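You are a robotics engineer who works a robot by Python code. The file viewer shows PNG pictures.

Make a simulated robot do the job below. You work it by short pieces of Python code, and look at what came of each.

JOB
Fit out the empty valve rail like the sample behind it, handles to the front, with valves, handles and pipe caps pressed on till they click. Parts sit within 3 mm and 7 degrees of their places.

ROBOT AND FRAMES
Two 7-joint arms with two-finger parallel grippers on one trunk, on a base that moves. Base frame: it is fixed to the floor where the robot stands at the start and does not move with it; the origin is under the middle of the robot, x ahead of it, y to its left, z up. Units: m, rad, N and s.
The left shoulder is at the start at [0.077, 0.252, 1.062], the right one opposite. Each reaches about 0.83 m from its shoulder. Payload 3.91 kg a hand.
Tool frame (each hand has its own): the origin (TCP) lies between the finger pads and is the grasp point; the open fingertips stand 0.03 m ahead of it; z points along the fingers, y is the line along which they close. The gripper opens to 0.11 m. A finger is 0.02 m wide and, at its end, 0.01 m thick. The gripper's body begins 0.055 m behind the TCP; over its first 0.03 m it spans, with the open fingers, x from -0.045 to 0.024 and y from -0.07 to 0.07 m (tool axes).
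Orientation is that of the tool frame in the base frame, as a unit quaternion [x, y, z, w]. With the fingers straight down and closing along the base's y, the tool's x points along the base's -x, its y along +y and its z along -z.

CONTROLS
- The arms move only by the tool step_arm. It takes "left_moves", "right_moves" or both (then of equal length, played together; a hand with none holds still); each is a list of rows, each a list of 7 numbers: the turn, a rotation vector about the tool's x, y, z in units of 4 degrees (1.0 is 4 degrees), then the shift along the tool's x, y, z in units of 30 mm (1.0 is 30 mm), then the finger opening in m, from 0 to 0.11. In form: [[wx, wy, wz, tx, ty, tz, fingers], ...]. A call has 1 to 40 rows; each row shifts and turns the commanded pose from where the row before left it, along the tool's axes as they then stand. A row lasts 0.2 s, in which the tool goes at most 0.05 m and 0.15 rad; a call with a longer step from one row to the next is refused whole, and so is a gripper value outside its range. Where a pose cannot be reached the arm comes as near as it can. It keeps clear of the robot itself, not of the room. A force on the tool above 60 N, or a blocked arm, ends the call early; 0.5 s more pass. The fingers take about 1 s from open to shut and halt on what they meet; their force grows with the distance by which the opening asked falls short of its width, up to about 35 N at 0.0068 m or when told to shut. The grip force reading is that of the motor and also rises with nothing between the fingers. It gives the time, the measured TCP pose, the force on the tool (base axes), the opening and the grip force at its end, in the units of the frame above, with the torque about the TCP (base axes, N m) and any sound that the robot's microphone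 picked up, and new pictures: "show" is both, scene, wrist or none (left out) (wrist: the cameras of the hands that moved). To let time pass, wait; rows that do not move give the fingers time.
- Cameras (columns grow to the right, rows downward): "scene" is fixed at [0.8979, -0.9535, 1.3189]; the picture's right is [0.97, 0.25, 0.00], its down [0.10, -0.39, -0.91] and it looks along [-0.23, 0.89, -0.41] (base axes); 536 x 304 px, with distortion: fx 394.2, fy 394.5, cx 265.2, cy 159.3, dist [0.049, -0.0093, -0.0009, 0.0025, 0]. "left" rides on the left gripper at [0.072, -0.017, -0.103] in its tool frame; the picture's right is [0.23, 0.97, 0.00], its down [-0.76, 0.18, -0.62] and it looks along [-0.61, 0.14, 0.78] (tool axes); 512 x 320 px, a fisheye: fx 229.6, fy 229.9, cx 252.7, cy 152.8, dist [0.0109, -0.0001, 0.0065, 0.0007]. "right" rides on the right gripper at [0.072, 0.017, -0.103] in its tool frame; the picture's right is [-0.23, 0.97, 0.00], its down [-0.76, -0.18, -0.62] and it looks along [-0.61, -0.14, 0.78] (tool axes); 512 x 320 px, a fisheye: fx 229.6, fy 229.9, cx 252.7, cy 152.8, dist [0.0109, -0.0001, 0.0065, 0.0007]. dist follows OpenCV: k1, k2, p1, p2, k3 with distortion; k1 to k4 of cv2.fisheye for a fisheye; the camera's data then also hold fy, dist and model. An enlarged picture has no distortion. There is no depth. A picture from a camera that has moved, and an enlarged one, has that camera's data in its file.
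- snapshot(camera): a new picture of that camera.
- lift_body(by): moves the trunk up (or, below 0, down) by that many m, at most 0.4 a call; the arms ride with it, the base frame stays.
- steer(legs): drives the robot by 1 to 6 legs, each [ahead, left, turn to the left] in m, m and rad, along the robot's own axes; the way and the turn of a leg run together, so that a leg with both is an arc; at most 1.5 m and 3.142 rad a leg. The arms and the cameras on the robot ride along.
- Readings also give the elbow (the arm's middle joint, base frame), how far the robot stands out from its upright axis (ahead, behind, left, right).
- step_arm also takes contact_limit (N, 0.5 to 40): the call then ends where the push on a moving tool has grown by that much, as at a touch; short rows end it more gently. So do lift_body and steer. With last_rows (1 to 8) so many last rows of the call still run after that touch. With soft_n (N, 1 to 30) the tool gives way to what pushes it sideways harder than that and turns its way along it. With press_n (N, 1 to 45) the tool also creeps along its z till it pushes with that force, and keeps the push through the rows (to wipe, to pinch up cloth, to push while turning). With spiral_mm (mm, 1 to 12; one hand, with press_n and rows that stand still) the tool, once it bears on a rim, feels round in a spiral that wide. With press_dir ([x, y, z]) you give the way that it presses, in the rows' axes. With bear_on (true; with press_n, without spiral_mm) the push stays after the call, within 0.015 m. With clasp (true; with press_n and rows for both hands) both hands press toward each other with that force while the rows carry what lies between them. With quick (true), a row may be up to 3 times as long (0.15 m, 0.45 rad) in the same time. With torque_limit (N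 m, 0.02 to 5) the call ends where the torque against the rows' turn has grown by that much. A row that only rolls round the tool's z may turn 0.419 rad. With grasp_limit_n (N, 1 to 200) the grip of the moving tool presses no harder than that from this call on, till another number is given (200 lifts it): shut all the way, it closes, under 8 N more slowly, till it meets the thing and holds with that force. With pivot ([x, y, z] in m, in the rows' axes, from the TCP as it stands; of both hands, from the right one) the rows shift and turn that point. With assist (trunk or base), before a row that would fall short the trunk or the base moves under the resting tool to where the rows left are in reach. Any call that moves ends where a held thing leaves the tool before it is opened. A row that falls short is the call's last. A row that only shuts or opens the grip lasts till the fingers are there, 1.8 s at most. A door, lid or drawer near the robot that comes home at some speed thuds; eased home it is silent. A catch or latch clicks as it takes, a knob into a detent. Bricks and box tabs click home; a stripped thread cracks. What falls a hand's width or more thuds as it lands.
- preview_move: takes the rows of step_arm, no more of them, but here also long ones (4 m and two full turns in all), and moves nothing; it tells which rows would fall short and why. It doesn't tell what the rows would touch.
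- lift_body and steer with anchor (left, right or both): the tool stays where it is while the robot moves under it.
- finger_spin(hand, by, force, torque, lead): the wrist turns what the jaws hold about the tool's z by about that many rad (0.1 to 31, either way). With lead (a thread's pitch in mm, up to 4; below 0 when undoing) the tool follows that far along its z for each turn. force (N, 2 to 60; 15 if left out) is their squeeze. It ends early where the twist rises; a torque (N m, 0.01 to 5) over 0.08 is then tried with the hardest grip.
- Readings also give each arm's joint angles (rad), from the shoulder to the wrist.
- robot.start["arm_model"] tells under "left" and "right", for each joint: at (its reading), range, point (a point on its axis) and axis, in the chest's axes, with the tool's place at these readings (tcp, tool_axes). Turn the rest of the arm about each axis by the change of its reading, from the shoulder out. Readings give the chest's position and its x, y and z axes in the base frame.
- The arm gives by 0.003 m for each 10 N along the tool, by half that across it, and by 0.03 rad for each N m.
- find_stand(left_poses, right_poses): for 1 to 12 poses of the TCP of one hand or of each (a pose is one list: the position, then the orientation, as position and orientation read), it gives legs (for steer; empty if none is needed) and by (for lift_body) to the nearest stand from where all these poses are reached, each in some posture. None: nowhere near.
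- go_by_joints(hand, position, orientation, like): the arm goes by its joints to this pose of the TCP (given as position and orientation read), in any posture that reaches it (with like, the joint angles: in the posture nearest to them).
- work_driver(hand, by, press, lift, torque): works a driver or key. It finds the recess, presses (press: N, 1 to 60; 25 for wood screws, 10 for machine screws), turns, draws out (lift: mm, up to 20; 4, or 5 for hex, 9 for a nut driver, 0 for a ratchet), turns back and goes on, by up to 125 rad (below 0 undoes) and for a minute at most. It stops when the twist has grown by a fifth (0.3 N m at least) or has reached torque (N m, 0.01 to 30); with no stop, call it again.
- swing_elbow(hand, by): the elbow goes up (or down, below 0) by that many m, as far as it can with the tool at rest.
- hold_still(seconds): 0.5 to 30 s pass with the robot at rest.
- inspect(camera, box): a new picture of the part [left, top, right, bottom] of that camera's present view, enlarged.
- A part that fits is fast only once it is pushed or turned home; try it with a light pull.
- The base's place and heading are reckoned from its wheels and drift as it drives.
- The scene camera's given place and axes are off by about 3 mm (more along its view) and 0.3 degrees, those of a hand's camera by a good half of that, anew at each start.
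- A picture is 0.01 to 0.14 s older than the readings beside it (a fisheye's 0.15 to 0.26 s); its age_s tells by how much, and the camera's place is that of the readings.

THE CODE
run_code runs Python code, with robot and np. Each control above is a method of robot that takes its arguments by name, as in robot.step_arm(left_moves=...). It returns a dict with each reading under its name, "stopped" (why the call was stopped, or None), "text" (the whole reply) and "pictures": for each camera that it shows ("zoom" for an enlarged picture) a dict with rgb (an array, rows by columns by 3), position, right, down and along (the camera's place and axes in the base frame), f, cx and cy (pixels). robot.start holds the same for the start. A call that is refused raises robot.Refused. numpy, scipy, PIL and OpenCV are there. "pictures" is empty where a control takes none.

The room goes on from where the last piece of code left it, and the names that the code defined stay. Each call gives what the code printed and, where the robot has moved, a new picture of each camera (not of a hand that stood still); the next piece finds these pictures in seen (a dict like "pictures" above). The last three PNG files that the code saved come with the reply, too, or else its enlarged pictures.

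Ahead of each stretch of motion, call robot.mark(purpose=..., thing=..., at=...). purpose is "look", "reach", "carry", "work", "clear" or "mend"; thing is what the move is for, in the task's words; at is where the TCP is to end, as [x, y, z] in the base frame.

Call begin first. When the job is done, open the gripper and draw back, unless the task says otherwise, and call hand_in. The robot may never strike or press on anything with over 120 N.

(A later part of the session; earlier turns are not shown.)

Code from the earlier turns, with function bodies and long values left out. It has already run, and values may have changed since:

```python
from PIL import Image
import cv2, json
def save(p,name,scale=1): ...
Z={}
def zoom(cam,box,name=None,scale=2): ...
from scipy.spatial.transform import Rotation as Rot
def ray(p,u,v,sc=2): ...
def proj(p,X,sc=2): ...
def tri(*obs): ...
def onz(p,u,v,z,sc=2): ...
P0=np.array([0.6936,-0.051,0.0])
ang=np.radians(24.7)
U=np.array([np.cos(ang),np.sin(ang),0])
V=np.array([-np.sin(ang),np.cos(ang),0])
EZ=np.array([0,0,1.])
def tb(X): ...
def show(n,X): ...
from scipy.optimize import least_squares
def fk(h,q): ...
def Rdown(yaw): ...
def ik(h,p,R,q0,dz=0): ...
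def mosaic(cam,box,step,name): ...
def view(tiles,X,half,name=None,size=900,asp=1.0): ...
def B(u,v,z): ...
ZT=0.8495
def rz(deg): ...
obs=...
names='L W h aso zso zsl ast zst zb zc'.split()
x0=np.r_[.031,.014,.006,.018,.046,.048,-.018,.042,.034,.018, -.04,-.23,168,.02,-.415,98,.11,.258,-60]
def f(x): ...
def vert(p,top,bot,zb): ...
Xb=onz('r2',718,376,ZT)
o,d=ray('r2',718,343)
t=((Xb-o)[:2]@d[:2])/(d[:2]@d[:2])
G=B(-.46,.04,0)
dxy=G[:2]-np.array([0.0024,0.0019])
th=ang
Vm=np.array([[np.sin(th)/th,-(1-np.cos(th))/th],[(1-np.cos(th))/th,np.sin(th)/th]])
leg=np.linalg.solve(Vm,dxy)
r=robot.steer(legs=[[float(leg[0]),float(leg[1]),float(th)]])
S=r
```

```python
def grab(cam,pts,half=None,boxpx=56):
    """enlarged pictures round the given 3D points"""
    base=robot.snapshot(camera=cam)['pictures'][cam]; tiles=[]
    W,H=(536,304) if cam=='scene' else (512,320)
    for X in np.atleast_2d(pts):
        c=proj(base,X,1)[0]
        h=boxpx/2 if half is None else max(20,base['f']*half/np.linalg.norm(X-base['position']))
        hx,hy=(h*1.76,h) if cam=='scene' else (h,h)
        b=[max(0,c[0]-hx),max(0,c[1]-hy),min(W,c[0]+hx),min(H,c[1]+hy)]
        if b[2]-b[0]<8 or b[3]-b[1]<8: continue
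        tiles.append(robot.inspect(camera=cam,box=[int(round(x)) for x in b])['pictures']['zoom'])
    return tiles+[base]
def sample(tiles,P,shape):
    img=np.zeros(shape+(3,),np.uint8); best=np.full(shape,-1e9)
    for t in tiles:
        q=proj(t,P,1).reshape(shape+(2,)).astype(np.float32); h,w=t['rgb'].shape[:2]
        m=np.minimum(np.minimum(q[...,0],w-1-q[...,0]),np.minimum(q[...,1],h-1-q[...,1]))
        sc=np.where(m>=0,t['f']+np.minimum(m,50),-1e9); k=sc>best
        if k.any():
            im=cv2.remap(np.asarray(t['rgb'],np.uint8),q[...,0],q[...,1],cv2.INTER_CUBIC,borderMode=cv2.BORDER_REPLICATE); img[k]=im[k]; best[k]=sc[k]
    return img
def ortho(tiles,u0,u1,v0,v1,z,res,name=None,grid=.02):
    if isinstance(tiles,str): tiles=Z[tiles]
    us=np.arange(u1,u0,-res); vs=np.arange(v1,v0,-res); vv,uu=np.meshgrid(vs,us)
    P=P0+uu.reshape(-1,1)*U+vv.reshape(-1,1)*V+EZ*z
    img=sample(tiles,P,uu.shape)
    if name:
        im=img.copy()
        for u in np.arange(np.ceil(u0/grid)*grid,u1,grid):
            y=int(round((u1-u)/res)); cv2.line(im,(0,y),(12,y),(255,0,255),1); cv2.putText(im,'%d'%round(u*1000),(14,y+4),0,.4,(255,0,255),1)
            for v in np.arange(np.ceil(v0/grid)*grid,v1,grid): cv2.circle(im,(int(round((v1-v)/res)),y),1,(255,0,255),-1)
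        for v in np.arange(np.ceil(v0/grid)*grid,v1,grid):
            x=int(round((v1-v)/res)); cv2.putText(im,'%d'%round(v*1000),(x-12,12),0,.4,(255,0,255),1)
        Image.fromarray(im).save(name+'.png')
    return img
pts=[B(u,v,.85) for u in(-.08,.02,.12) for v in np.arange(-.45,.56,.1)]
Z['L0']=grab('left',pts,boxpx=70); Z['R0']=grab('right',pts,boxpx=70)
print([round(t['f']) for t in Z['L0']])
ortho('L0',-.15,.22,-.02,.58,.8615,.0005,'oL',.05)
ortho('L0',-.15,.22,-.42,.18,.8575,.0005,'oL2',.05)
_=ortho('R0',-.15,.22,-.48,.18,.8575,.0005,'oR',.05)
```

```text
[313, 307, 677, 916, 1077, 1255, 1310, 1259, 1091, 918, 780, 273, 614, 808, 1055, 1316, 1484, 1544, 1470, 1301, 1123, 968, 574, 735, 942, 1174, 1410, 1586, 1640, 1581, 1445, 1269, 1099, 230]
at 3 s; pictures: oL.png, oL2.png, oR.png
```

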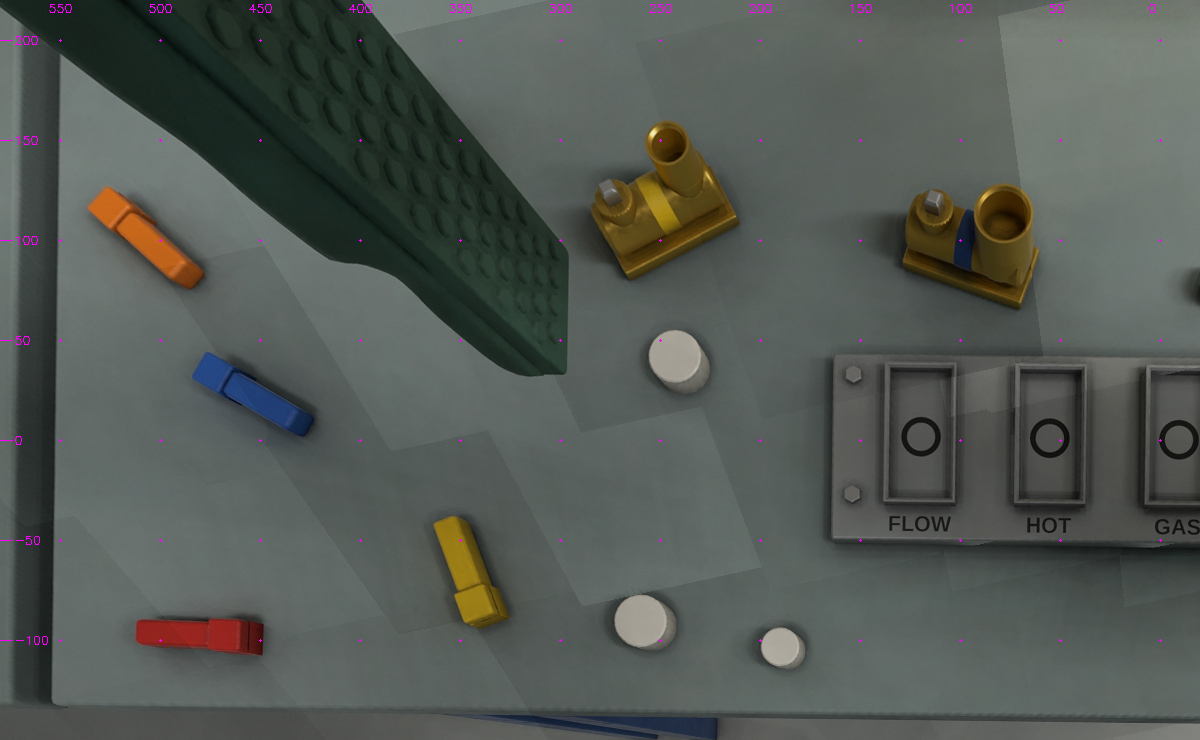

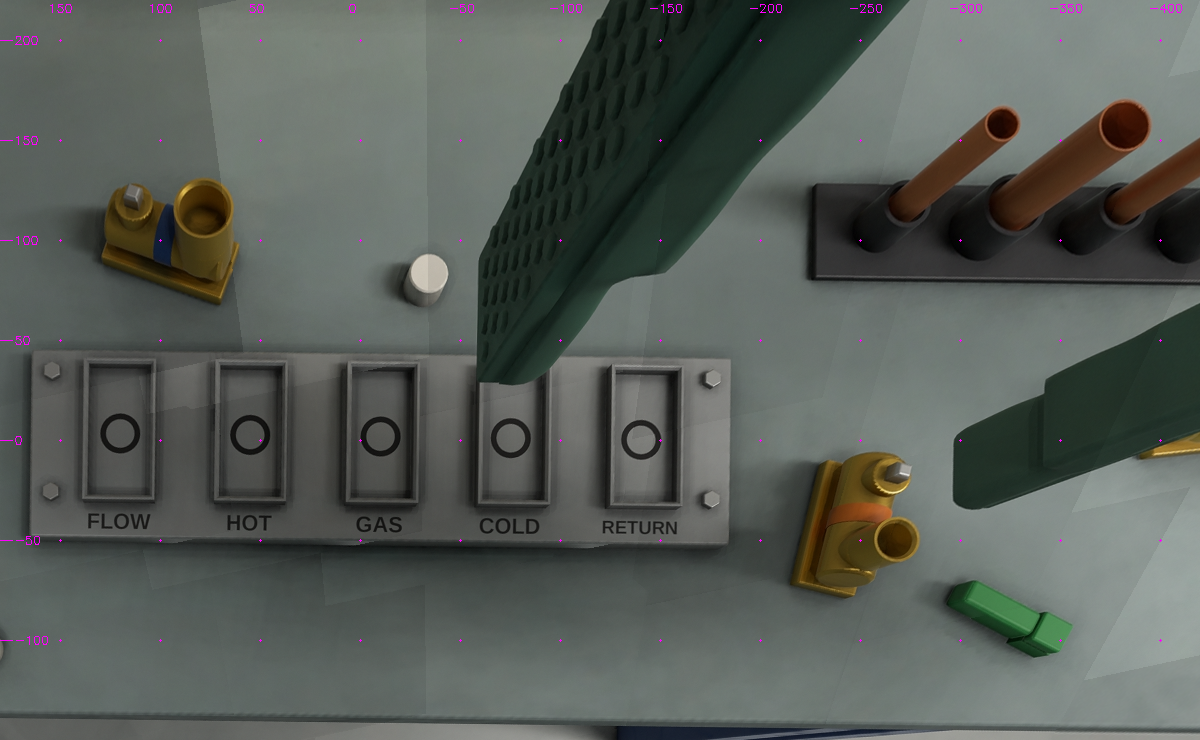

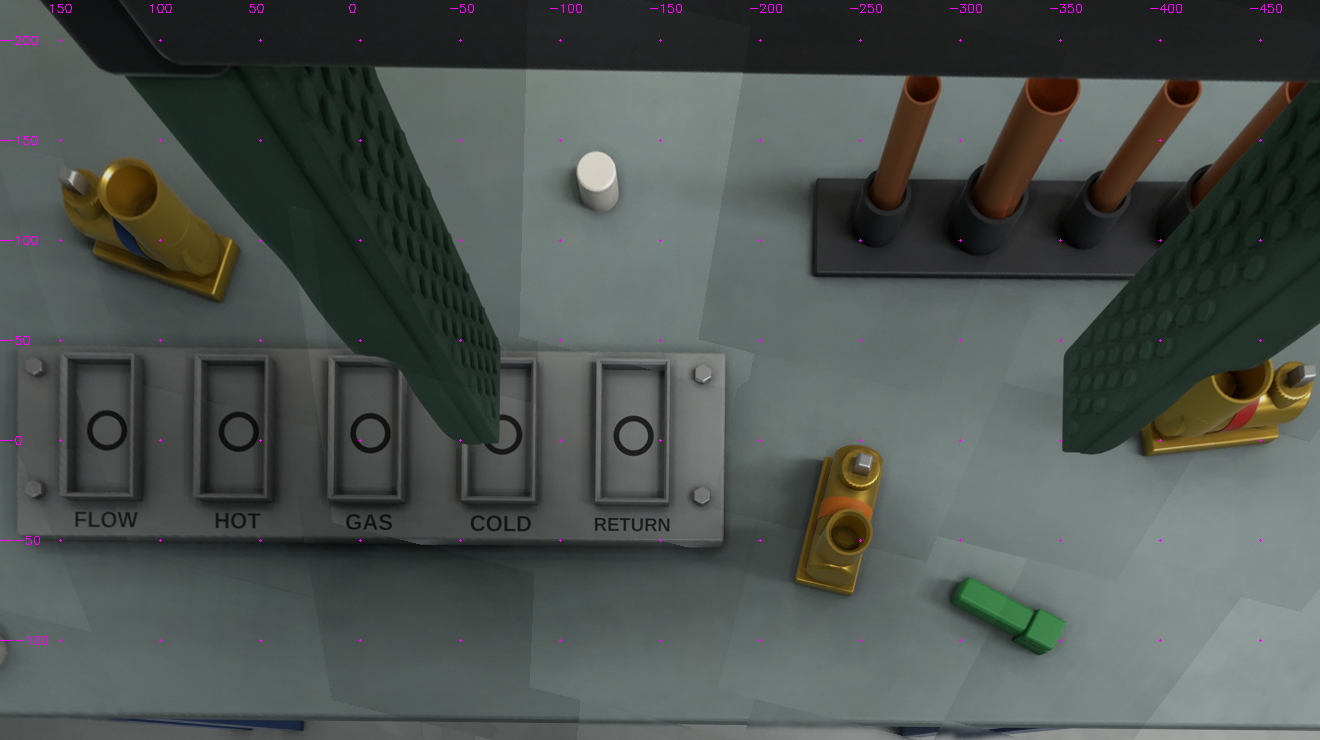

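```python
from scipy.ndimage import map_coordinates, gaussian_filter, gaussian_filter1d
def patch(tiles,c,half,res):
    n=int(round(half/res)); g=np.arange(-n,n+1)*res
    yy,xx=np.meshgrid(g,g,indexing='ij')
    P=np.asarray(c)+(-yy).reshape(-1,1)*U+(-xx).reshape(-1,1)*V
    return sample(tiles,P,xx.shape),n
def circ_ls(x,y,r=None):
    f=(lambda p:np.hypot(x-p[0],y-p[1])-(p[2] if r is None else r))
    p0=[x.mean(),y.mean(),np.hypot(x-x.mean(),y-y.mean()).mean()]
    s=least_squares(f,p0,loss='cauchy',f_scale=1.0); return s.x,s.fun
def find_ring(tiles,c,search=.008,r0=.0087,res=.0001):
    if isinstance(tiles,str): tiles=Z[tiles]
    im,n=patch(tiles,c,search+.013,res); g=gaussian_filter(im.astype(np.float32).mean(2),1.5); g=np.log(g+5)
    m=int(.0125/res); a=np.arange(-m,m+1)*res; rr=np.hypot(*np.meshgrid(a,a))
    T=(-np.exp(-((rr-r0)/.001)**2)+.5*np.exp(-((rr-r0-.0025)/.001)**2)+.5*np.exp(-((rr-r0+.0025)/.001)**2)).astype(np.float32)
    cc=cv2.matchTemplate(g.astype(np.float32),T,cv2.TM_CCORR); j,i=np.unravel_index(cc.argmax(),cc.shape); cx,cy=i+m,j+m
    th=np.linspace(0,2*np.pi,120,endpoint=False); rs=np.arange(r0-.0028,r0+.0028,res/2)/res
    for it in range(2):
        pr=map_coordinates(g,[cy+np.outer(np.sin(th),rs),cx+np.outer(np.cos(th),rs)],order=1); d=np.gradient(pr,axis=1)
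        i1=d.argmin(1); i2=d.argmax(1); w=(rs[i2]-rs[i1])*res
        ok=(abs(w-.0022)<.0007)&(pr[:,0]-pr.min(1)>.4)&(pr[:,-1]-pr.min(1)>.4)
        if ok.sum()<40: return None
        rm=(rs[i1]+rs[i2])[ok]/2; p,e=circ_ls(cx+rm*np.cos(th[ok]),cy+rm*np.sin(th[ok])); cx,cy=p[:2]
    return np.asarray(c)-(cy-n)*res*U-(cx-n)*res*V,p[2]*res,int(ok.sum()),np.median(abs(e))*res
def camR(p): 
    R=np.stack([p['right'],p['down'],p['along']],1); u,_,vt=np.linalg.svd(R); return u@vt
OBS=[]  # hand, camera pos, camera R, feature, unit ray in base axes
def addobs(h,tiles,feat,X,w=1):
    if isinstance(tiles,str): tiles=Z[tiles]
    p=tiles[-1]; o=np.array(p['position']); d=np.asarray(X)-o; OBS.append((h,o,camR(p),feat,d/np.linalg.norm(d),w))
for h,k,off in(('left','L0',-.010),('right','R0',-.005)):
    for i in range(5):
        r=find_ring(k,B(.002,.13-.065*i+off,.8575))
        print(h,i,None if r is None else (tb(r[0]),r[1:]))
        if r is not None and r[2]>70: addobs(h,k,('ring',i),r[0])
def tool(S,h): return np.array(S[h+'_position']),Rot.from_quat(S[h+'_orientation']).as_matrix()
for h,k in(('left','L0'),('right','R0')):
    p,R=tool(S,h); c=Z[k][-1]; print(h,R.T@(c['position']-p),'\n',R.T@camR(c))
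    p0,R0=tool(robot.start,h); c=robot.start['pictures'][h]; print(R0.T@(c['position']-p0),'\n',R0.T@camR(c))
ims=[]
for h in('left','right'):
    p,R=tool(S,h); row=[]
    for sy in(-1,1):
        X=p+R@[0,sy*.055,.03]; t=grab(h,[X],.022); v=view(t,X,.02,None,500); Z['f%s%d'%(h,sy)]=v; im=v['rgb'].copy()
        for sx in(-1,1):
            q=proj(v,p+R@[sx*.01,sy*.055,.03],1)[0]; cv2.circle(im,(int(round(q[0])),int(round(q[1]))),2,(255,0,255),-1)
        row.append(np.clip(im*1.6,0,255).astype(np.uint8))
    ims.append(np.hstack(row))
Image.fromarray(np.vstack(ims)).save('fing.png')
```

```text
left 0 (array([0.0035, 0.1201, 0.8575]), (np.float64(0.00854370830361289), 120, np.float64(1.615497349706203e-05)))
left 1 (array([0.0028, 0.0551, 0.8575]), (np.float64(0.008558846176347027), 120, np.float64(1.3742633711142816e-05)))
left 2 (array([ 0.002 , -0.01  ,  0.8575]), (np.float64(0.008558019359039135), 120, np.float64(1.5507829871869915e-05)))
left 3 (array([ 0.0012, -0.0752,  0.8575]), (np.float64(0.008561044594941176), 120, np.float64(1.3693509065647903e-05)))
left 4 (array([ 0.0003, -0.1403,  0.8575]), (np.float64(0.008549081482702692), 120, np.float64(2.5799949987238338e-05)))
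right 0 (array([0.005 , 0.1267, 0.8575]), (np.float64(0.008655600075192192), 120, np.float64(2.504309297398777e-05)))
right 1 (array([0.0043, 0.0608, 0.8575]), (np.float64(0.008659247335467201), 120, np.float64(1.4322466590308382e-05)))
right 2 (array([ 0.0036, -0.005 ,  0.8575]), (np.float64(0.008652701575506743), 120, np.float64(2.0409807384757528e-05)))
right 3 (array([ 0.0029, -0.0708,  0.8575]), (np.float64(0.008642400069540326), 81, np.float64(1.616315759307554e-05)))
right 4 (array([ 0.0023, -0.1365,  0.8575]), (np.float64(0.008652657395049742), 120, np.float64(5.138604867473618e-06)))
left [ 0.0719 -0.0168 -0.1016] 
 [[ 0.2277 -0.7628 -0.6052]
 [ 0.9737  0.18    0.1395]
 [ 0.0026 -0.6211  0.7837]]
[ 0.0737 -0.0179 -0.1033] 
 [[ 0.2263 -0.7625 -0.6061]
 [ 0.9741  0.1766  0.1415]
 [-0.0008 -0.6224  0.7827]]
right [ 0.0726  0.017  -0.1058] 
 [[-0.2283 -0.7615 -0.6067]
 [ 0.9736 -0.1787 -0.142 ]
 [-0.0002 -0.6231  0.7822]]
[ 0.0728  0.0166 -0.1038] 
 [[-0.2267 -0.7616 -0.6071]
 [ 0.974  -0.1786 -0.1396]
 [-0.0021 -0.6229  0.7823]]
at 3 s; pictures: fing.png
```

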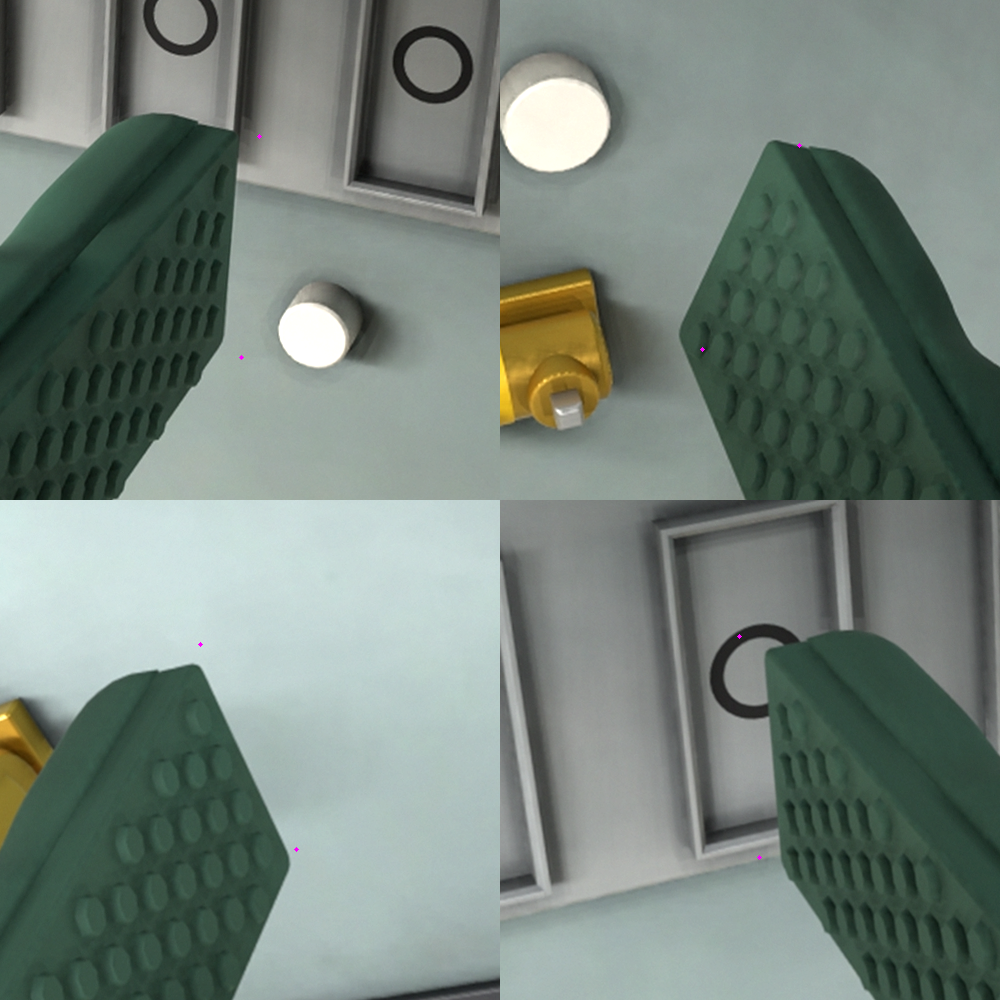

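```python
def orth(R): u,_,vt=np.linalg.svd(R); return u@vt
Rn=orth(np.array([[0.2272,-0.7621,-0.6063],[0.9738,0.1785,0.1407],[0.0,-0.6224,0.7827]]))
MN={'left':(np.array([.0724,-.0171,-.1033]),Rn),'right':(np.array([.0724,.0171,-.1033]),np.diag([1,-1,1])@Rn@np.diag([-1,1,1]))}
def fused(S,h,cam):
    p,R=tool(S,h); t,M=MN[h]; R2=camR(cam)@M.T; Rm=orth(R+R2)
    return (p+np.array(cam['position'])-Rm@t)/2,Rm
VIEWS=[]  # dict(h,p,R,obs=[(feat,ray in camera axes)])
def newview(S,h,tiles,name):
    p,R=fused(S,h,tiles[-1]); v=dict(h=h,p=p,R=R,obs=[],name=name,raw=(tool(S,h),np.array(tiles[-1]['position']),camR(tiles[-1]))); VIEWS.append(v); return v
def camray(cam,X): d=camR(cam).T@(np.asarray(X)-cam['position']); return d/np.linalg.norm(d)
for h,k in(('left','L0'),('right','R0')):
    v=newview(S,h,Z[k],k)
    for o in OBS:
        if o[0]==h: v['obs'].append((o[3],o[2].T@o[4]))
FING=[]
for h,sy,sx,u,v in [('left',-1,1,238,130),('left',-1,-1,223,338),('left',1,1,271,139),('left',1,-1,178,335),('right',-1,1,198,163),('right',-1,-1,291,361),('right',1,1,265,151),('right',1,-1,285,368)]:
    o,d=ray('f%s%d'%(h,sy),u,v,1); FING.append((h,sx,sy,.11,camR(Z['L0' if h=='left' else 'R0'][-1]).T@d))
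CAL={}
def ringpos(rl,i):
    y=np.radians(rl[3]+24.7); return B(*rl[:3])+(2-i)*rl[4]*np.array([-np.sin(y),np.cos(y),0])
def BA(verbose=True):
    global CAL,RAIL,PTS
    feats=sorted({f for v in VIEWS for f,_ in v['obs'] if f[0]!='ring'})
    def un(x):
        M={h:(MN[h][0]+x[6*i:6*i+3],MN[h][1]@Rot.from_rotvec(x[6*i+3:6*i+6]).as_matrix()) for i,h in enumerate(('left','right'))}
        n=20+6*len(VIEWS)
        return M,x[12:15],x[15:20],x[20:n].reshape(-1,6),dict(zip(feats,x[n:].reshape(-1,3)))
    def f(x):
        M,fg,rl,dv,pts=un(x); r=[x[0:3]/.0017,x[3:6]/.003,x[6:9]/.0017,x[9:12]/.003,(fg-[.0095,.03,0])/[.001,.0005,.0005],[(rl[4]-.065)/.0001]]
        for h,sx,sy,gap,d in FING:
            X=np.array([sx*fg[0],sy*(gap/2+fg[2]),fg[1]]); c=M[h][1].T@(X-M[h][0]); r.append((c/np.linalg.norm(c)-d)/.0012)
        for v,e in zip(VIEWS,dv):
            r.append(e/[.0005,.0005,.0005,.001,.001,.001]); R=Rot.from_rotvec(e[3:]).as_matrix()@v['R']; o=v['p']+e[:3]+R@M[v['h']][0]; C=R@M[v['h']][1]
            for ft,d in v['obs']:
                X=ringpos(rl,ft[1]) if ft[0]=='ring' else pts[ft]
                c=C.T@(X-o); r.append((c/np.linalg.norm(c)-d)/(.0004 if ft[0]=='ring' else .001))
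        for ft in feats: r.append((pts[ft]-PT0[ft])/.02)
        return np.concatenate(r)
    x0=np.r_[np.zeros(12),.0095,.03,0,.003,-.008,.859,-.65,.065,np.zeros(6*len(VIEWS)),np.ravel([PT0[f_] for f_ in feats])]
    s=least_squares(f,x0,x_scale='jac',loss='soft_l1',f_scale=2); CAL,fg,RAIL,dv,PTS=un(s.x)
    sd=np.sqrt(np.diag(np.linalg.inv(s.jac.T@s.jac)))
    if verbose:
        print('mount L',s.x[:6]*1000,'R',s.x[6:12]*1000,'\nsd',sd[:20]*1000,'\nfinger',fg,'rail',RAIL,'cost',round(2*s.cost,1),len(s.fun)-len(x0))
        for v,e in list(zip(VIEWS,dv))[-4:]: print(v['name'],np.round(e*1000,2))
    for v,e in zip(VIEWS,dv): v['pf']=v['p']+e[:3]; v['Rf']=Rot.from_rotvec(e[3:]).as_matrix()@v['R']
PT0={}
BA()
def retile(tiles,h,p,R):
    """give the tiles the calibrated camera pose for tool pose p,R"""
    o=p+R@CAL[h][0]; C=R@CAL[h][1]; C0=camR(tiles[-1]); out=[]
    for t in tiles:
        t2=dict(t); A=C@C0.T@camR(t); t2.update(position=o,right=A[:,0],down=A[:,1],along=A[:,2]); out.append(t2)
    return out
def Ryaw(y): return Rdown(y+24.7)
def yaw_of(R): return np.degrees(np.arctan2(-R[:,0]@V,-R[:,0]@U))
def poses_to_rows(p,R,poses):
    rows=[]
    for p2,R2,g in poses:
        rows.append([*map(float,Rot.from_matrix(R.T@R2).as_rotvec()/np.radians(4)),*map(float,R.T@(p2-p)/.03),float(g)]); p,R=p2,R2
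    return rows
def traj(p,R,g0,way,yaw0,yaw1,g1,n=None,vmax=.042,yspan=(0,1),gspan=(0,1),rad=.03):
    """smooth path from p through the way points; the yaw turns from yaw0 to yaw1 on the way"""
    pts=[p]+[np.asarray(w,float) for w in way]; dense=[pts[0]]
    for i in range(1,len(pts)-1):
        a,b,c=pts[i-1:i+2]; la,lc=np.linalg.norm(b-a),np.linalg.norm(c-b)
        A=b+(a-b)*min(rad/la,.5); C=b+(c-b)*min(rad/lc,.5)
        dense+=[(1-t)**2*A+2*t*(1-t)*b+t*t*C for t in np.linspace(0,1,12)]
    dense.append(pts[-1]); dense=np.array(dense); sl=np.r_[0,np.cumsum(np.linalg.norm(np.diff(dense,axis=0),axis=1)+1e-9)]
    tilt=Rot.from_matrix(Ryaw(yaw0).T@R).as_rotvec()
    def prof(t,a=.22):
        t=np.clip(t,0,1); v=1/(1-a); return np.where(t<a,v*t*t/(2*a),np.where(t>1-a,1-v*(1-t)**2/(2*a),v*(t-a/2)))
    def make(n):
        t=np.arange(1,n+1)/n; s=prof(t); out=[]
        for ti,si in zip(t,s):
            P=np.array([np.interp(si*sl[-1],sl,dense[:,k]) for k in range(3)]); w=float(prof((ti-yspan[0])/(yspan[1]-yspan[0]),.12))
            out.append((P,Ryaw(yaw0+(yaw1-yaw0)*w)@Rot.from_rotvec(tilt*(1-si)).as_matrix(),g0+(g1-g0)*float(np.clip((ti-gspan[0])/(gspan[1]-gspan[0]),0,1))))
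        return poses_to_rows(p,R,out)
    if n: return make(n)
    for n in range(2,41):
        rows=make(n); a=np.array(rows)
        if np.linalg.norm(a[:,:3],axis=1).max()*np.radians(4)<.147 and np.linalg.norm(a[:,3:6],axis=1).max()*.03<vmax: return rows
    raise ValueError('too long')
YAW={'left':-1.,'right':-1.}; GAP={'left':.11,'right':.11}; CUR={}
for v in VIEWS: CUR[v['h']]=(v['pf'],v['Rf'])
def cy_(h): y=yaw_of(CUR[h][1]); return y+360*np.round((YAW[h]-y)/360)
def plan(h,way,yaw,gap,**k): p,R=CUR[h]; return traj(p,R,GAP[h],way,cy_(h),yaw,gap,**k)
rl=plan('left',[B(.112,.25,1.02),B(.112,.255,.96)],118,.05); rr=plan('right',[B(-.041,-.24,.96)],-13,.05,n=len(rl))
print(len(rl)); print(robot.preview_move(left_moves=rl,right_moves=rr)['text'])
```

```text
mount L [-0.1089  1.8904  0.1064  0.7869  0.6759 -3.4511] R [ 0.0032 -0.919   0.4297 -0.5329 -1.087  -1.4596] 
sd [ 0.5568  0.3768  0.8732  2.2381  1.9664  1.3194  0.58    0.3678  0.8796  2.566   1.9588  1.2937  0.0993  0.4788  0.346   0.873   0.5204  1.213  88.7247
  0.0951] 
finger [0.0096 0.03   0.0002] rail [ 0.0017 -0.008   0.8593 -0.5117  0.065 ] cost 7.0 50
L0 [-0.03 -0.13  0.06 -0.15  0.02  0.08]
R0 [ 0.03  0.13 -0.06  0.07 -0.03 -0.18]
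17
every row is in reach
at 3 s; pictures: scene
```

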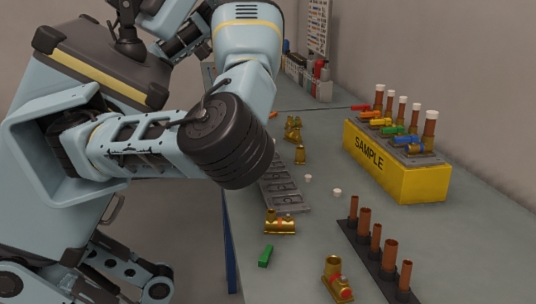

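```python
LAST={}
def brief(r,hs):
    for h in hs: print(h,'at',tb(r[h+'_position']),'yaw %.1f'%yaw_of(tool(r,h)[1]),'F',r[h+'_contact_force'],'M',r[h+'_moment'],'gap',r[h+'_finger_gap'],'grip',r[h+'_grip_force'])
    extra=[l for l in r['text'].split('\n') if not l.startswith(('left_','right_','t:','trunk travel','robot x','stands out','chest'))]
    print('t',r['t'],'stopped:',r['stopped'],'|',' / '.join(extra))
def run(rows,yaw=None,**k):
    global S
    r=robot.step_arm(**{h+'_moves':m for h,m in rows.items()},**k); S=r
    for h,m in rows.items():
        GAP[h]=m[-1][6]; CUR[h]=tool(r,h)
        if yaw: YAW[h]=yaw[h]
    brief(r,rows); return r
def look(h,name,pts,half=.045,rings=True,extra=()):
    t=grab(h,pts,half); v=newview(S,h,t,name); v['pf'],v['Rf']=v['p'],v['R']
    t2=retile(t,h,v['p'],v['R'])
    for i in (range(5) if rings is True else rings or []):
        X=ringpos(RAIL,i); q=proj(t2[-1],X,1)[0]
        if not(15<q[0]<497 and 6<q[1]<200) or np.linalg.norm(X-t2[-1]['position'])>.42: continue
        tt=retile(grab(h,[X],.02),h,v['p'],v['R']); r=find_ring(tt,X,search=.005)
        if r is not None and r[2]>55 and abs(r[1]-.00856)<.0003: v['obs'].append((('ring',i),camray(tt[-1],r[0])))
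    if v['obs']: BA(False)
    Z[name]=retile(t,h,v['pf'],v['Rf']); CUR[h]=(v['pf'],v['Rf'])
    print(name,'rings',[f[1] for f,_ in v['obs']],'TCP',tb(v['pf']),'yaw %.2f'%yaw_of(v['Rf']),'tilt',np.round(np.degrees([v['Rf'][:,2]@U,v['Rf'][:,2]@V]),2))
    return Z[name]
def mark(p,t,X): robot.mark(purpose=p,thing=t,at=[round(float(x),4) for x in X])
mark('reach','yellow valve',B(.112,.255,.96))
r=run({'left':rl,'right':rr},{'left':118,'right':-13})
look('left','Ly',[B(.112,.255,.87)]); look('right','Ro',[B(-.041,-.24,.87)])
BA()
view('Ly',B(.112,.255,.87),.05,'a',800); _=view('Ro',B(-.041,-.24,.87),.05,'b',800)
```

```text
left at [0.1117 0.2555 0.9582] yaw 118.0 F [-0.2, -0.1, -0.6] M [0.0, -0.03, 0.02] gap 0.0496 grip 0.0
right at [-0.0405 -0.2405  0.9588] yaw -13.0 F [-0.2, 0.1, 0.5] M [0.01, 0.02, -0.03] gap 0.0502 grip 0.1
t 6.8 stopped: None | left joints allow a turn about the tool's z of: [2.793, -3.491] / right joints allow a turn about the tool's z of: [4.887, -1.047]
Ly rings [0, 1] TCP [0.1121 0.2547 0.9585] yaw 117.96 tilt [-0.17  0.09]
Ro rings [1, 2, 3, 4] TCP [-0.041  -0.24    0.9596] yaw -13.00 tilt [-0.19 -0.11]
mount L [-0.1371  1.8977  0.2912  0.2509  0.522  -3.5382] R [-0.0673 -0.8682  0.475  -0.3484 -1.4934 -1.6226] 
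sd [ 0.4778  0.2973  0.6933  1.7759  1.4829  1.1996  0.4976  0.3072  0.7198  2.298   1.631   1.1692  0.0909  0.4715  0.2574  0.4326  0.3219  0.8538 75.8471
  0.0686] 
finger [0.0096 0.0299 0.0002] rail [ 0.0025 -0.0085  0.8583 -0.5114  0.0651] cost 16.9 68
L0 [ 0.26 -0.35 -0.18 -0.29 -0.19  0.04]
R0 [ 0.6  -0.19 -0.27 -0.43 -0.5  -0.57]
Ly [-0.11  0.25  0.21 -0.1   0.05  0.02]
Ro [-0.86  0.28  0.24  0.51  0.4   0.37]
at 7 s; pictures: scene, right, left, a.png, b.png
```

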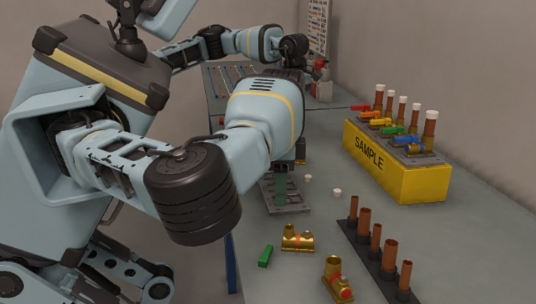

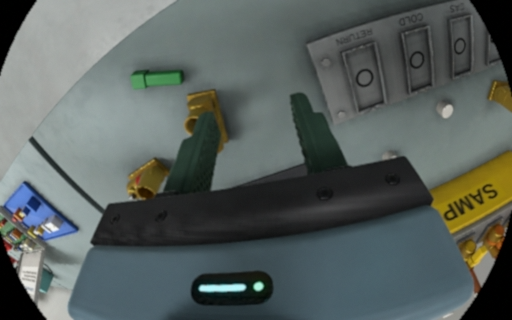

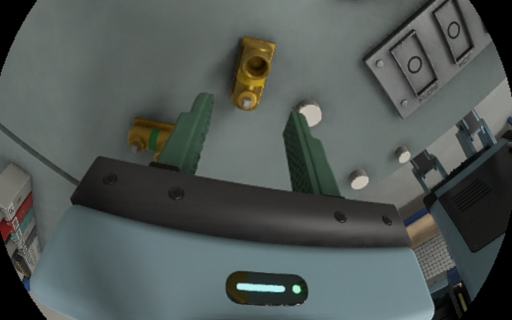

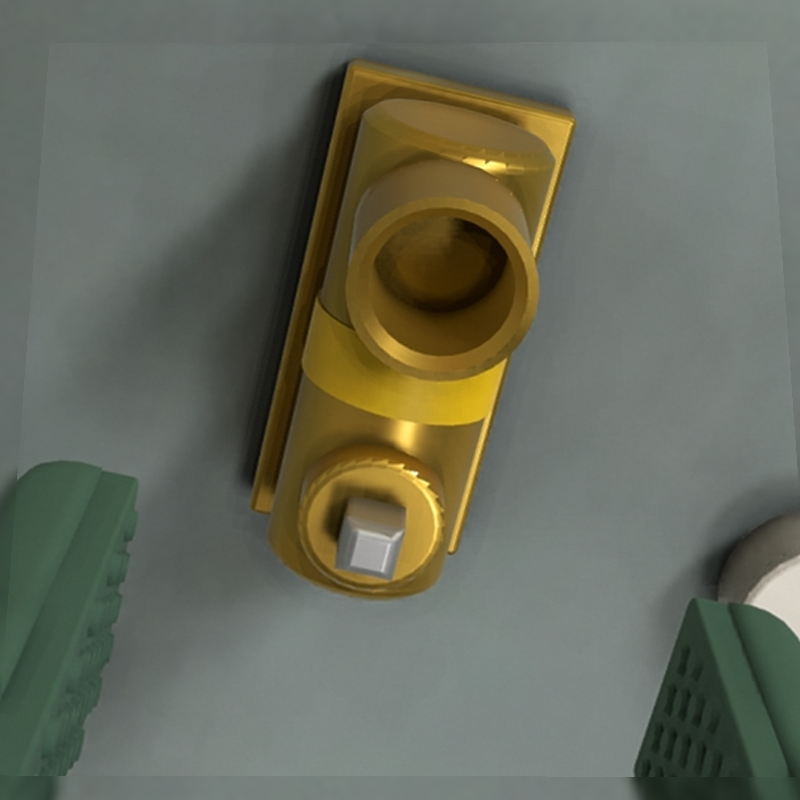

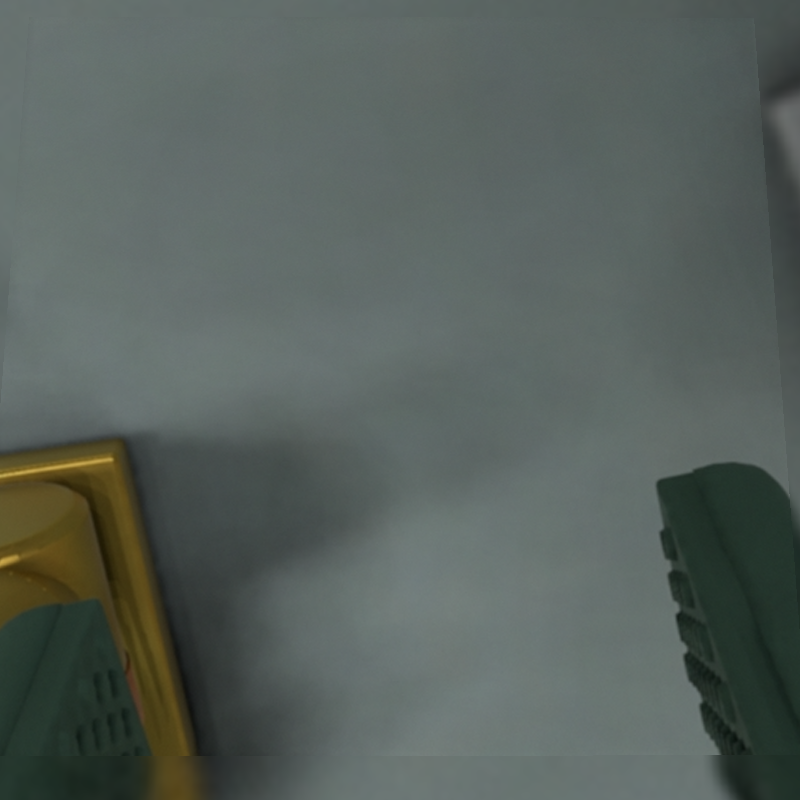

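```python
ZT=.8503
def box(a0,a1,b0,b1,z0,z1,f=0):
    P=[]
    for a,sa in((a0,1),(a1,-1)):
        for b,sb in((b0,1),(b1,-1)):
            for z,sz in((z0,1),(z1,-1)):
                for d in ([0,1,1],[1,0,1],[1,1,0],[.3,.3,1],[.3,1,.3],[1,.3,.3],[.42,.42,.42]): P.append([a+sa*f*d[0],b+sb*f*d[1],z+sz*f*d[2]])
    return np.array(P)/1000
TH=np.linspace(0,2*np.pi,64,endpoint=False)
def cylz(a,r,z0,z1,f=0): return np.vstack([np.c_[a+rr*np.cos(TH),rr*np.sin(TH),0*TH+z] for rr,z in((r,z0),(r,z1-f),(r-.3*f,z1-.3*f),(r-f,z1))])/1000
def cyla(a0,a1,r,zc,f=0): return np.vstack([np.c_[0*TH+a,rr*np.cos(TH),zc+rr*np.sin(TH)] for rr,a in((r-f,a0),(r-.3*f,a0+.3*f),(r,a0+f),(r,a1-f),(r-.3*f,a1-.3*f),(r-f,a1))])/1000
VD=dict(L=31.8,W=14.8,Lb=30.5,rb=12.,zc=18.,aso=18.1,zso=46.7,ast=-17.,zb=33.,zst=41.2)
def valve(big,d=None):
    d={**VD,**(d or {})}
    return dict(on=[box(-d['L'],d['L'],-d['W'],d['W'],0,6,.8),cyla(-d['Lb'],d['Lb'],d['rb'],d['zc'],2),cyla(-4.5,4.5,d['rb']+.5,d['zc']),cylz(d['aso'],13.8 if big else 10.3,18,d['zso']),cylz(d['ast'],9,18,d['zb'],.8)],
      skip=[box(d['ast']-4.5,d['ast']+4.5,-4.5,4.5,32,43)],mid=[0,0,.02],half=.045,kind='gold')
def masks(rgb,kind):
    f=gaussian_filter(rgb.astype(np.float32),(.8,.8,0)); R_,G_,B_=f[...,0],f[...,1],f[...,2]; s=f.sum(2)+12
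    fing=((G_-R_)/s>.055)&((G_-B_)/s>.02)&((G_-B_)/s<.115)
    if kind in('gold','yellow','orange','red','copper'): m=np.clip(((R_-B_)/s-.03)/.12,0,1)
    elif kind=='blue': m=np.clip(((B_-R_)/s-.08)/.14,0,1)
    elif kind=='green': m=np.clip(((G_-B_)/s-.06)/.14,0,1)
    fing=cv2.morphologyEx(fing.astype(np.uint8),cv2.MORPH_OPEN,np.ones((7,7),np.uint8))
    return m,cv2.dilate(fing,np.ones((13,13),np.uint8))>0
def place(x,P):  # x: u,v,z,yaw,(roll,pitch)
    R=rz(x[3]+24.7)
    if len(x)>4: R=R@Rot.from_euler('xy',x[4:6],degrees=True).as_matrix()
    return B(*x[:3])+P@R.T
def render(v,prims,x,ss=2):
    h,w=v['rgb'].shape[:2]; im=np.zeros((h*ss,w*ss),np.uint8)
    for P in prims:
        q=proj(v,place(x,P),ss).astype(np.float32); hl=cv2.convexHull(q)[:,0]
        cv2.fillConvexPoly(im,np.round(hl*16).astype(np.int32),255,cv2.LINE_8,4)
    return cv2.resize(im,(w,h),interpolation=cv2.INTER_AREA).astype(np.float32)/255
def silfit(tiles,model,x0,free=(0,1,3),name=None,size=640,sig=(14,5,1.5),verbose=True):
    x=np.array(x0,float); v=view(tiles,place(x,np.array([model['mid']]))[0],model['half']*1.15,None,size)
    m,fing=masks(v['rgb'],model['kind']); step=np.array([.0002,.0002,.0005,.4,.6,.6])
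    for sg in sig:
        for it in range(7):
            r0=render(v,model['on'],x); care=~fing&(v['rgb'].sum(2)>0)
            if model.get('skip'): care&=render(v,model['skip'],x)<.01
            k=int(4*sg)+5; care&=cv2.dilate((r0>0).astype(np.uint8),np.ones((2*k,2*k),np.uint8))>0
            bl=lambda a:cv2.GaussianBlur(a*care,(0,0),sg).ravel()
            e=bl(m-r0); J=[]
            for i in free:
                d=np.zeros(len(x)); d[i]=step[i]; J.append(bl(render(v,model['on'],x+d)-render(v,model['on'],x-d))/2)
            J=np.array(J).T; w=1/(1+(e/.35)**2)
            dx=np.linalg.solve(J.T@(J*w[:,None])+1e-6*np.eye(len(free)),J.T@(w*e)); x[list(free)]+=np.clip(dx,-15,15)*step[list(free)]
            if abs(dx).max()<.05: break
    if name:
        im=v['rgb'].copy(); im[fing]=(im[fing]*.6).astype(np.uint8)
        for P in model['on']+model.get('draw',[]):
            hl=cv2.convexHull(proj(v,place(x,P),1).astype(np.float32))[:,0]; cv2.polylines(im,[np.round(hl*16).astype(np.int32)],True,(255,0,255),1,cv2.LINE_AA,4)
        Image.fromarray(im).save(name+'.png'); Z[name]=v
    if verbose: print('fit',name,np.round(x[:3]*1000,2),np.round(x[3:],2),'res',int(np.abs((m-r0)*care).sum()))
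    return x
xy=silfit('Ly',valve(0),[.112,.255,ZT,-62],name='a',size=800)
silfit('Ly',valve(0),xy,free=(0,1,2,3))
look('right','Ro',[B(-.02,-.295,.87)],rings=False)
Z['S1']=grab('scene',[B(-.03,-.28,.87)],.07); view('S1',B(-.03,-.28,.87),.1,'c',1000,.6)
xo=silfit('Ro',valve(0),[-.02,-.295,ZT,167],name='b',size=800)
```

```text
fit a [115.2  250.78 850.3 ] [-62.23] res 3928
fit None [114.83 251.04 848.23] [-62.38] res 2594
Ro rings [] TCP [-0.0403 -0.2406  0.9593] yaw -13.02 tilt [-0.18 -0.15]
fit b [ -19.59 -304.01  850.3 ] [162.64] res 1962
at 7 s; pictures: a.png, c.png, b.png
```

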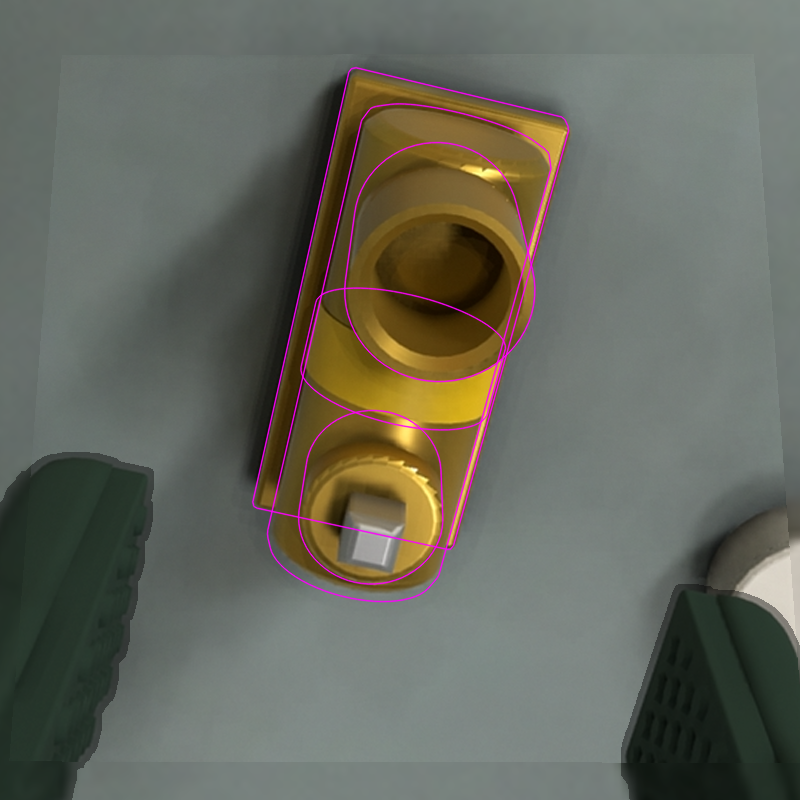

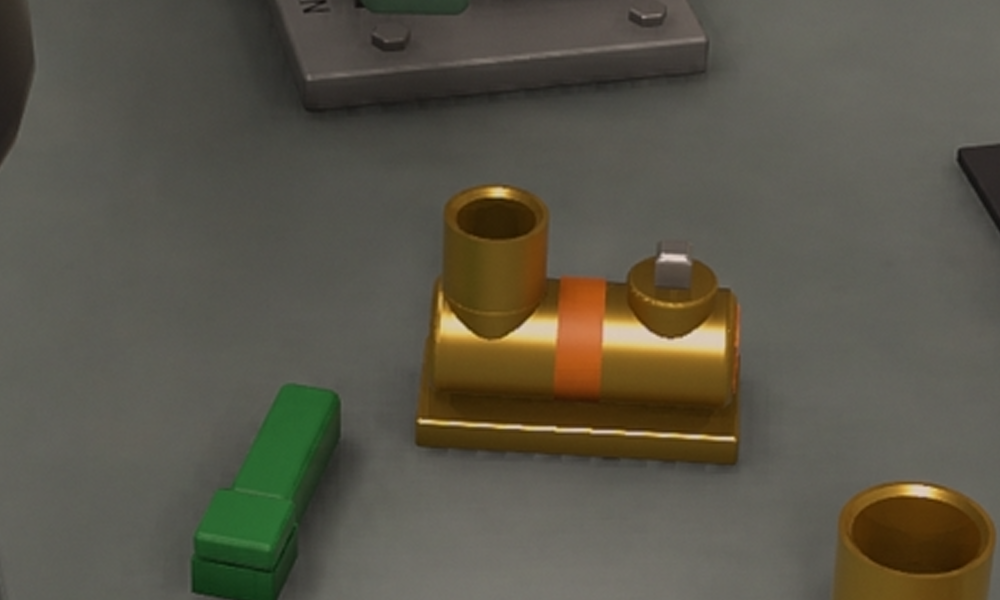

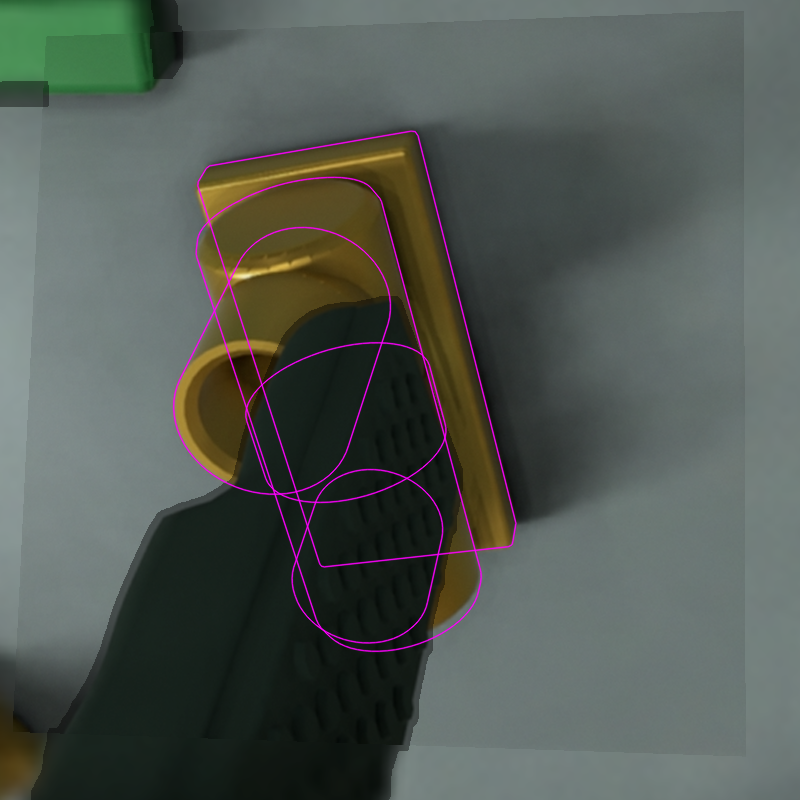

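```python
def dimfit(items,mk,D,keys):
    vs=[]
    for tiles,arg,x in items:
        md=mk(arg); v=view(tiles,place(x,np.array([md['mid']]))[0],md['half']*1.15,None,640); m,fing=masks(v['rgb'],md['kind'])
        care=~fing&(cv2.dilate((render(v,md['on'],x)>0).astype(np.uint8),np.ones((21,21),np.uint8))>0)&(v['rgb'].sum(2)>0)
        if md.get('skip'): care&=render(v,md['skip'],x)<.01
        vs.append((v,m,care,arg,np.array(x)))
    p=np.r_[[D[k] for k in keys],np.zeros(3*len(vs))]; p0=p.copy()
    def f(p):
        d=dict(zip(keys,p)); out=[]
        for i,(v,m,care,arg,x) in enumerate(vs):
            e=p[len(keys)+3*i:][:3]; out.append(cv2.GaussianBlur((m-render(v,mk(arg,d)['on'],x+[e[0]/1000,e[1]/1000,0,e[2]]))*care,(0,0),2)[::2,::2].ravel())
        return np.concatenate(out)
    for it in range(5):
        e=f(p); J=np.array([(f(p+d)-f(p-d))/.4 for d in np.eye(len(p))*.2]).T; w=1/(1+(e/.3)**2)
        p=p-np.linalg.solve(J.T@(J*w[:,None])+3*np.eye(len(p)),J.T@(w*e)+3*(p-p0))
    print(dict(zip(keys,np.round(p,2))),p[len(keys):]); return dict(zip(keys,p))
d=dimfit([('Ly',0,xy),('Ro',0,xo)],valve,VD,['L','W','Lb','rb','aso','zso'])
Z['L0c']=retile(Z['L0'],'left',VIEWS[0]['pf'],VIEWS[0]['Rf']); Z['R0c']=retile(Z['R0'],'right',VIEWS[1]['pf'],VIEWS[1]['Rf'])
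xb=silfit('L0c',valve(1),[.095,.097,ZT,-107],name='a'); xb2=silfit('R0c',valve(1),xb,name='b'); xy2=silfit('L0c',valve(0),xy)
d=dimfit([('Ly',0,xy),('Ro',0,xo),('L0c',1,xb),('R0c',1,xb2),('L0c',0,xy2)],valve,VD,['L','W','Lb','rb','aso','zso'])
```

```text
{'L': np.float64(31.69), 'W': np.float64(15.04), 'Lb': np.float64(29.49), 'rb': np.float64(11.59), 'aso': np.float64(17.57), 'zso': np.float64(45.99)} [-0.0451 -0.0376 -0.02   -0.102  -0.1809  0.2933]
fit a [ 96.28  96.93 850.3 ] [-109.21] res 9457
fit b [ 96.4   95.67 850.3 ] [-109.74] res 4712
fit None [113.7  250.47 850.3 ] [-62.13] res 1711
{'L': np.float64(32.02), 'W': np.float64(15.05), 'Lb': np.float64(29.99), 'rb': np.float64(11.61), 'aso': np.float64(17.9), 'zso': np.float64(46.45)} [-0.1409  0.1734 -0.0264  0.1212 -0.2496  0.1353  0.2587  0.0559 -0.0328  0.2297  0.176   0.2836  0.2819  0.0776 -0.0544]
at 7 s; pictures: a.png, b.png
```

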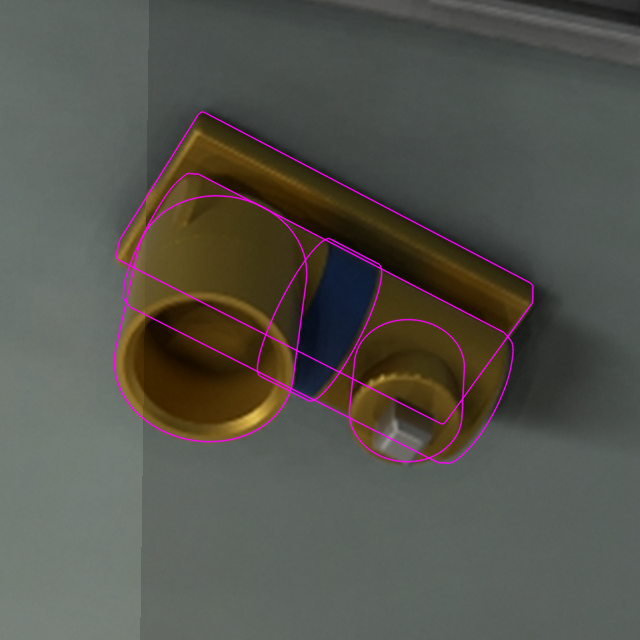

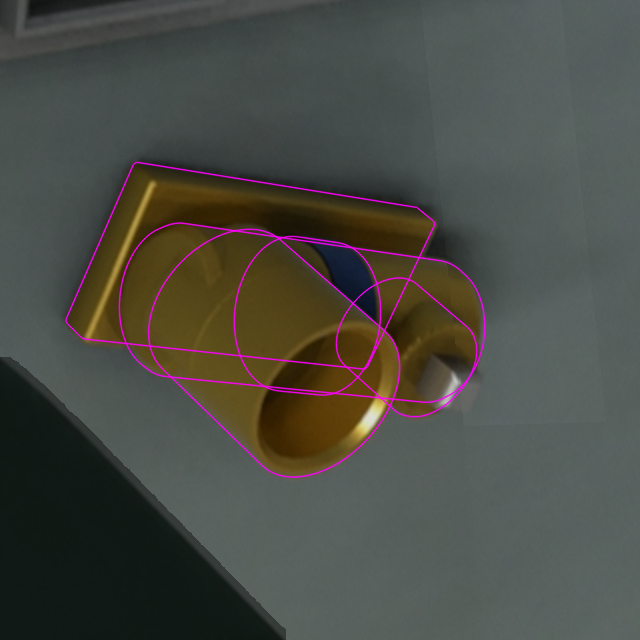

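```python
VD.update(L=32,W=15,Lb=30,rb=11.8,aso=18,zso=46.6,zst=41)
xy=silfit('Ly',valve(0),xy)
def dirv(y): return rz(y+24.7)[:,0]
def pick(h,thing,X,yaw,gap=None,via=(),limit=None,vmax=.03,shut=0.0):
    mark('reach',thing,X); g=GAP[h] if gap is None else gap
    rows=plan(h,list(via)+[X],yaw,g,vmax=vmax,yspan=(0,.7),gspan=(0,.6),rad=.02)+[[0,0,0,0,0,0,shut]]
    return run({h:rows},{h:yaw},**({} if limit is None else dict(grasp_limit_n=limit)))
Xg=B(xy[0],xy[1],ZT+.039)-.002*dirv(xy[3])
r=pick('left','yellow valve',Xg,xy[3]+180,.044)
look('left','Lyg',[B(xy[0],xy[1],.87)])
x1=silfit('Lyg',valve(0),xy,name='a',size=800); x2=silfit('Lyg',valve(0),x1,free=(0,1,2,3))
def inhand(h,x): p,R=CUR[h]; return R.T@(B(*x[:3])-p), R.T@rz(x[3]+24.7)
print(inhand('left',x1))
```

```text
fit None [115.09 250.92 850.3 ] [-62.27] res 1556
left at [0.1154 0.253  0.8892] yaw 118.0 F [-0.2, 0.0, 0.1] M [-0.06, 0.01, -0.02] gap 0.0233 grip 34.7
t 8.5 stopped: None | left joints allow a turn about the tool's z of: [2.793, -3.316]
Lyg rings [0] TCP [0.1146 0.2527 0.889 ] yaw 117.91 tilt [-0.19  0.14]
fit a [116.02 250.86 850.3 ] [-62.32] res 4104
fit None [115.79 251.02 849.36] [-62.21] res 2840
(array([ 0.0024, -0.0005,  0.0387]), array([[ 1.    ,  0.004 , -0.0037],
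       [ 0.004 , -1.    ,  0.0018],
       [-0.0037, -0.0018, -1.    ]]))
at 9 s; pictures: scene, left, a.png
```

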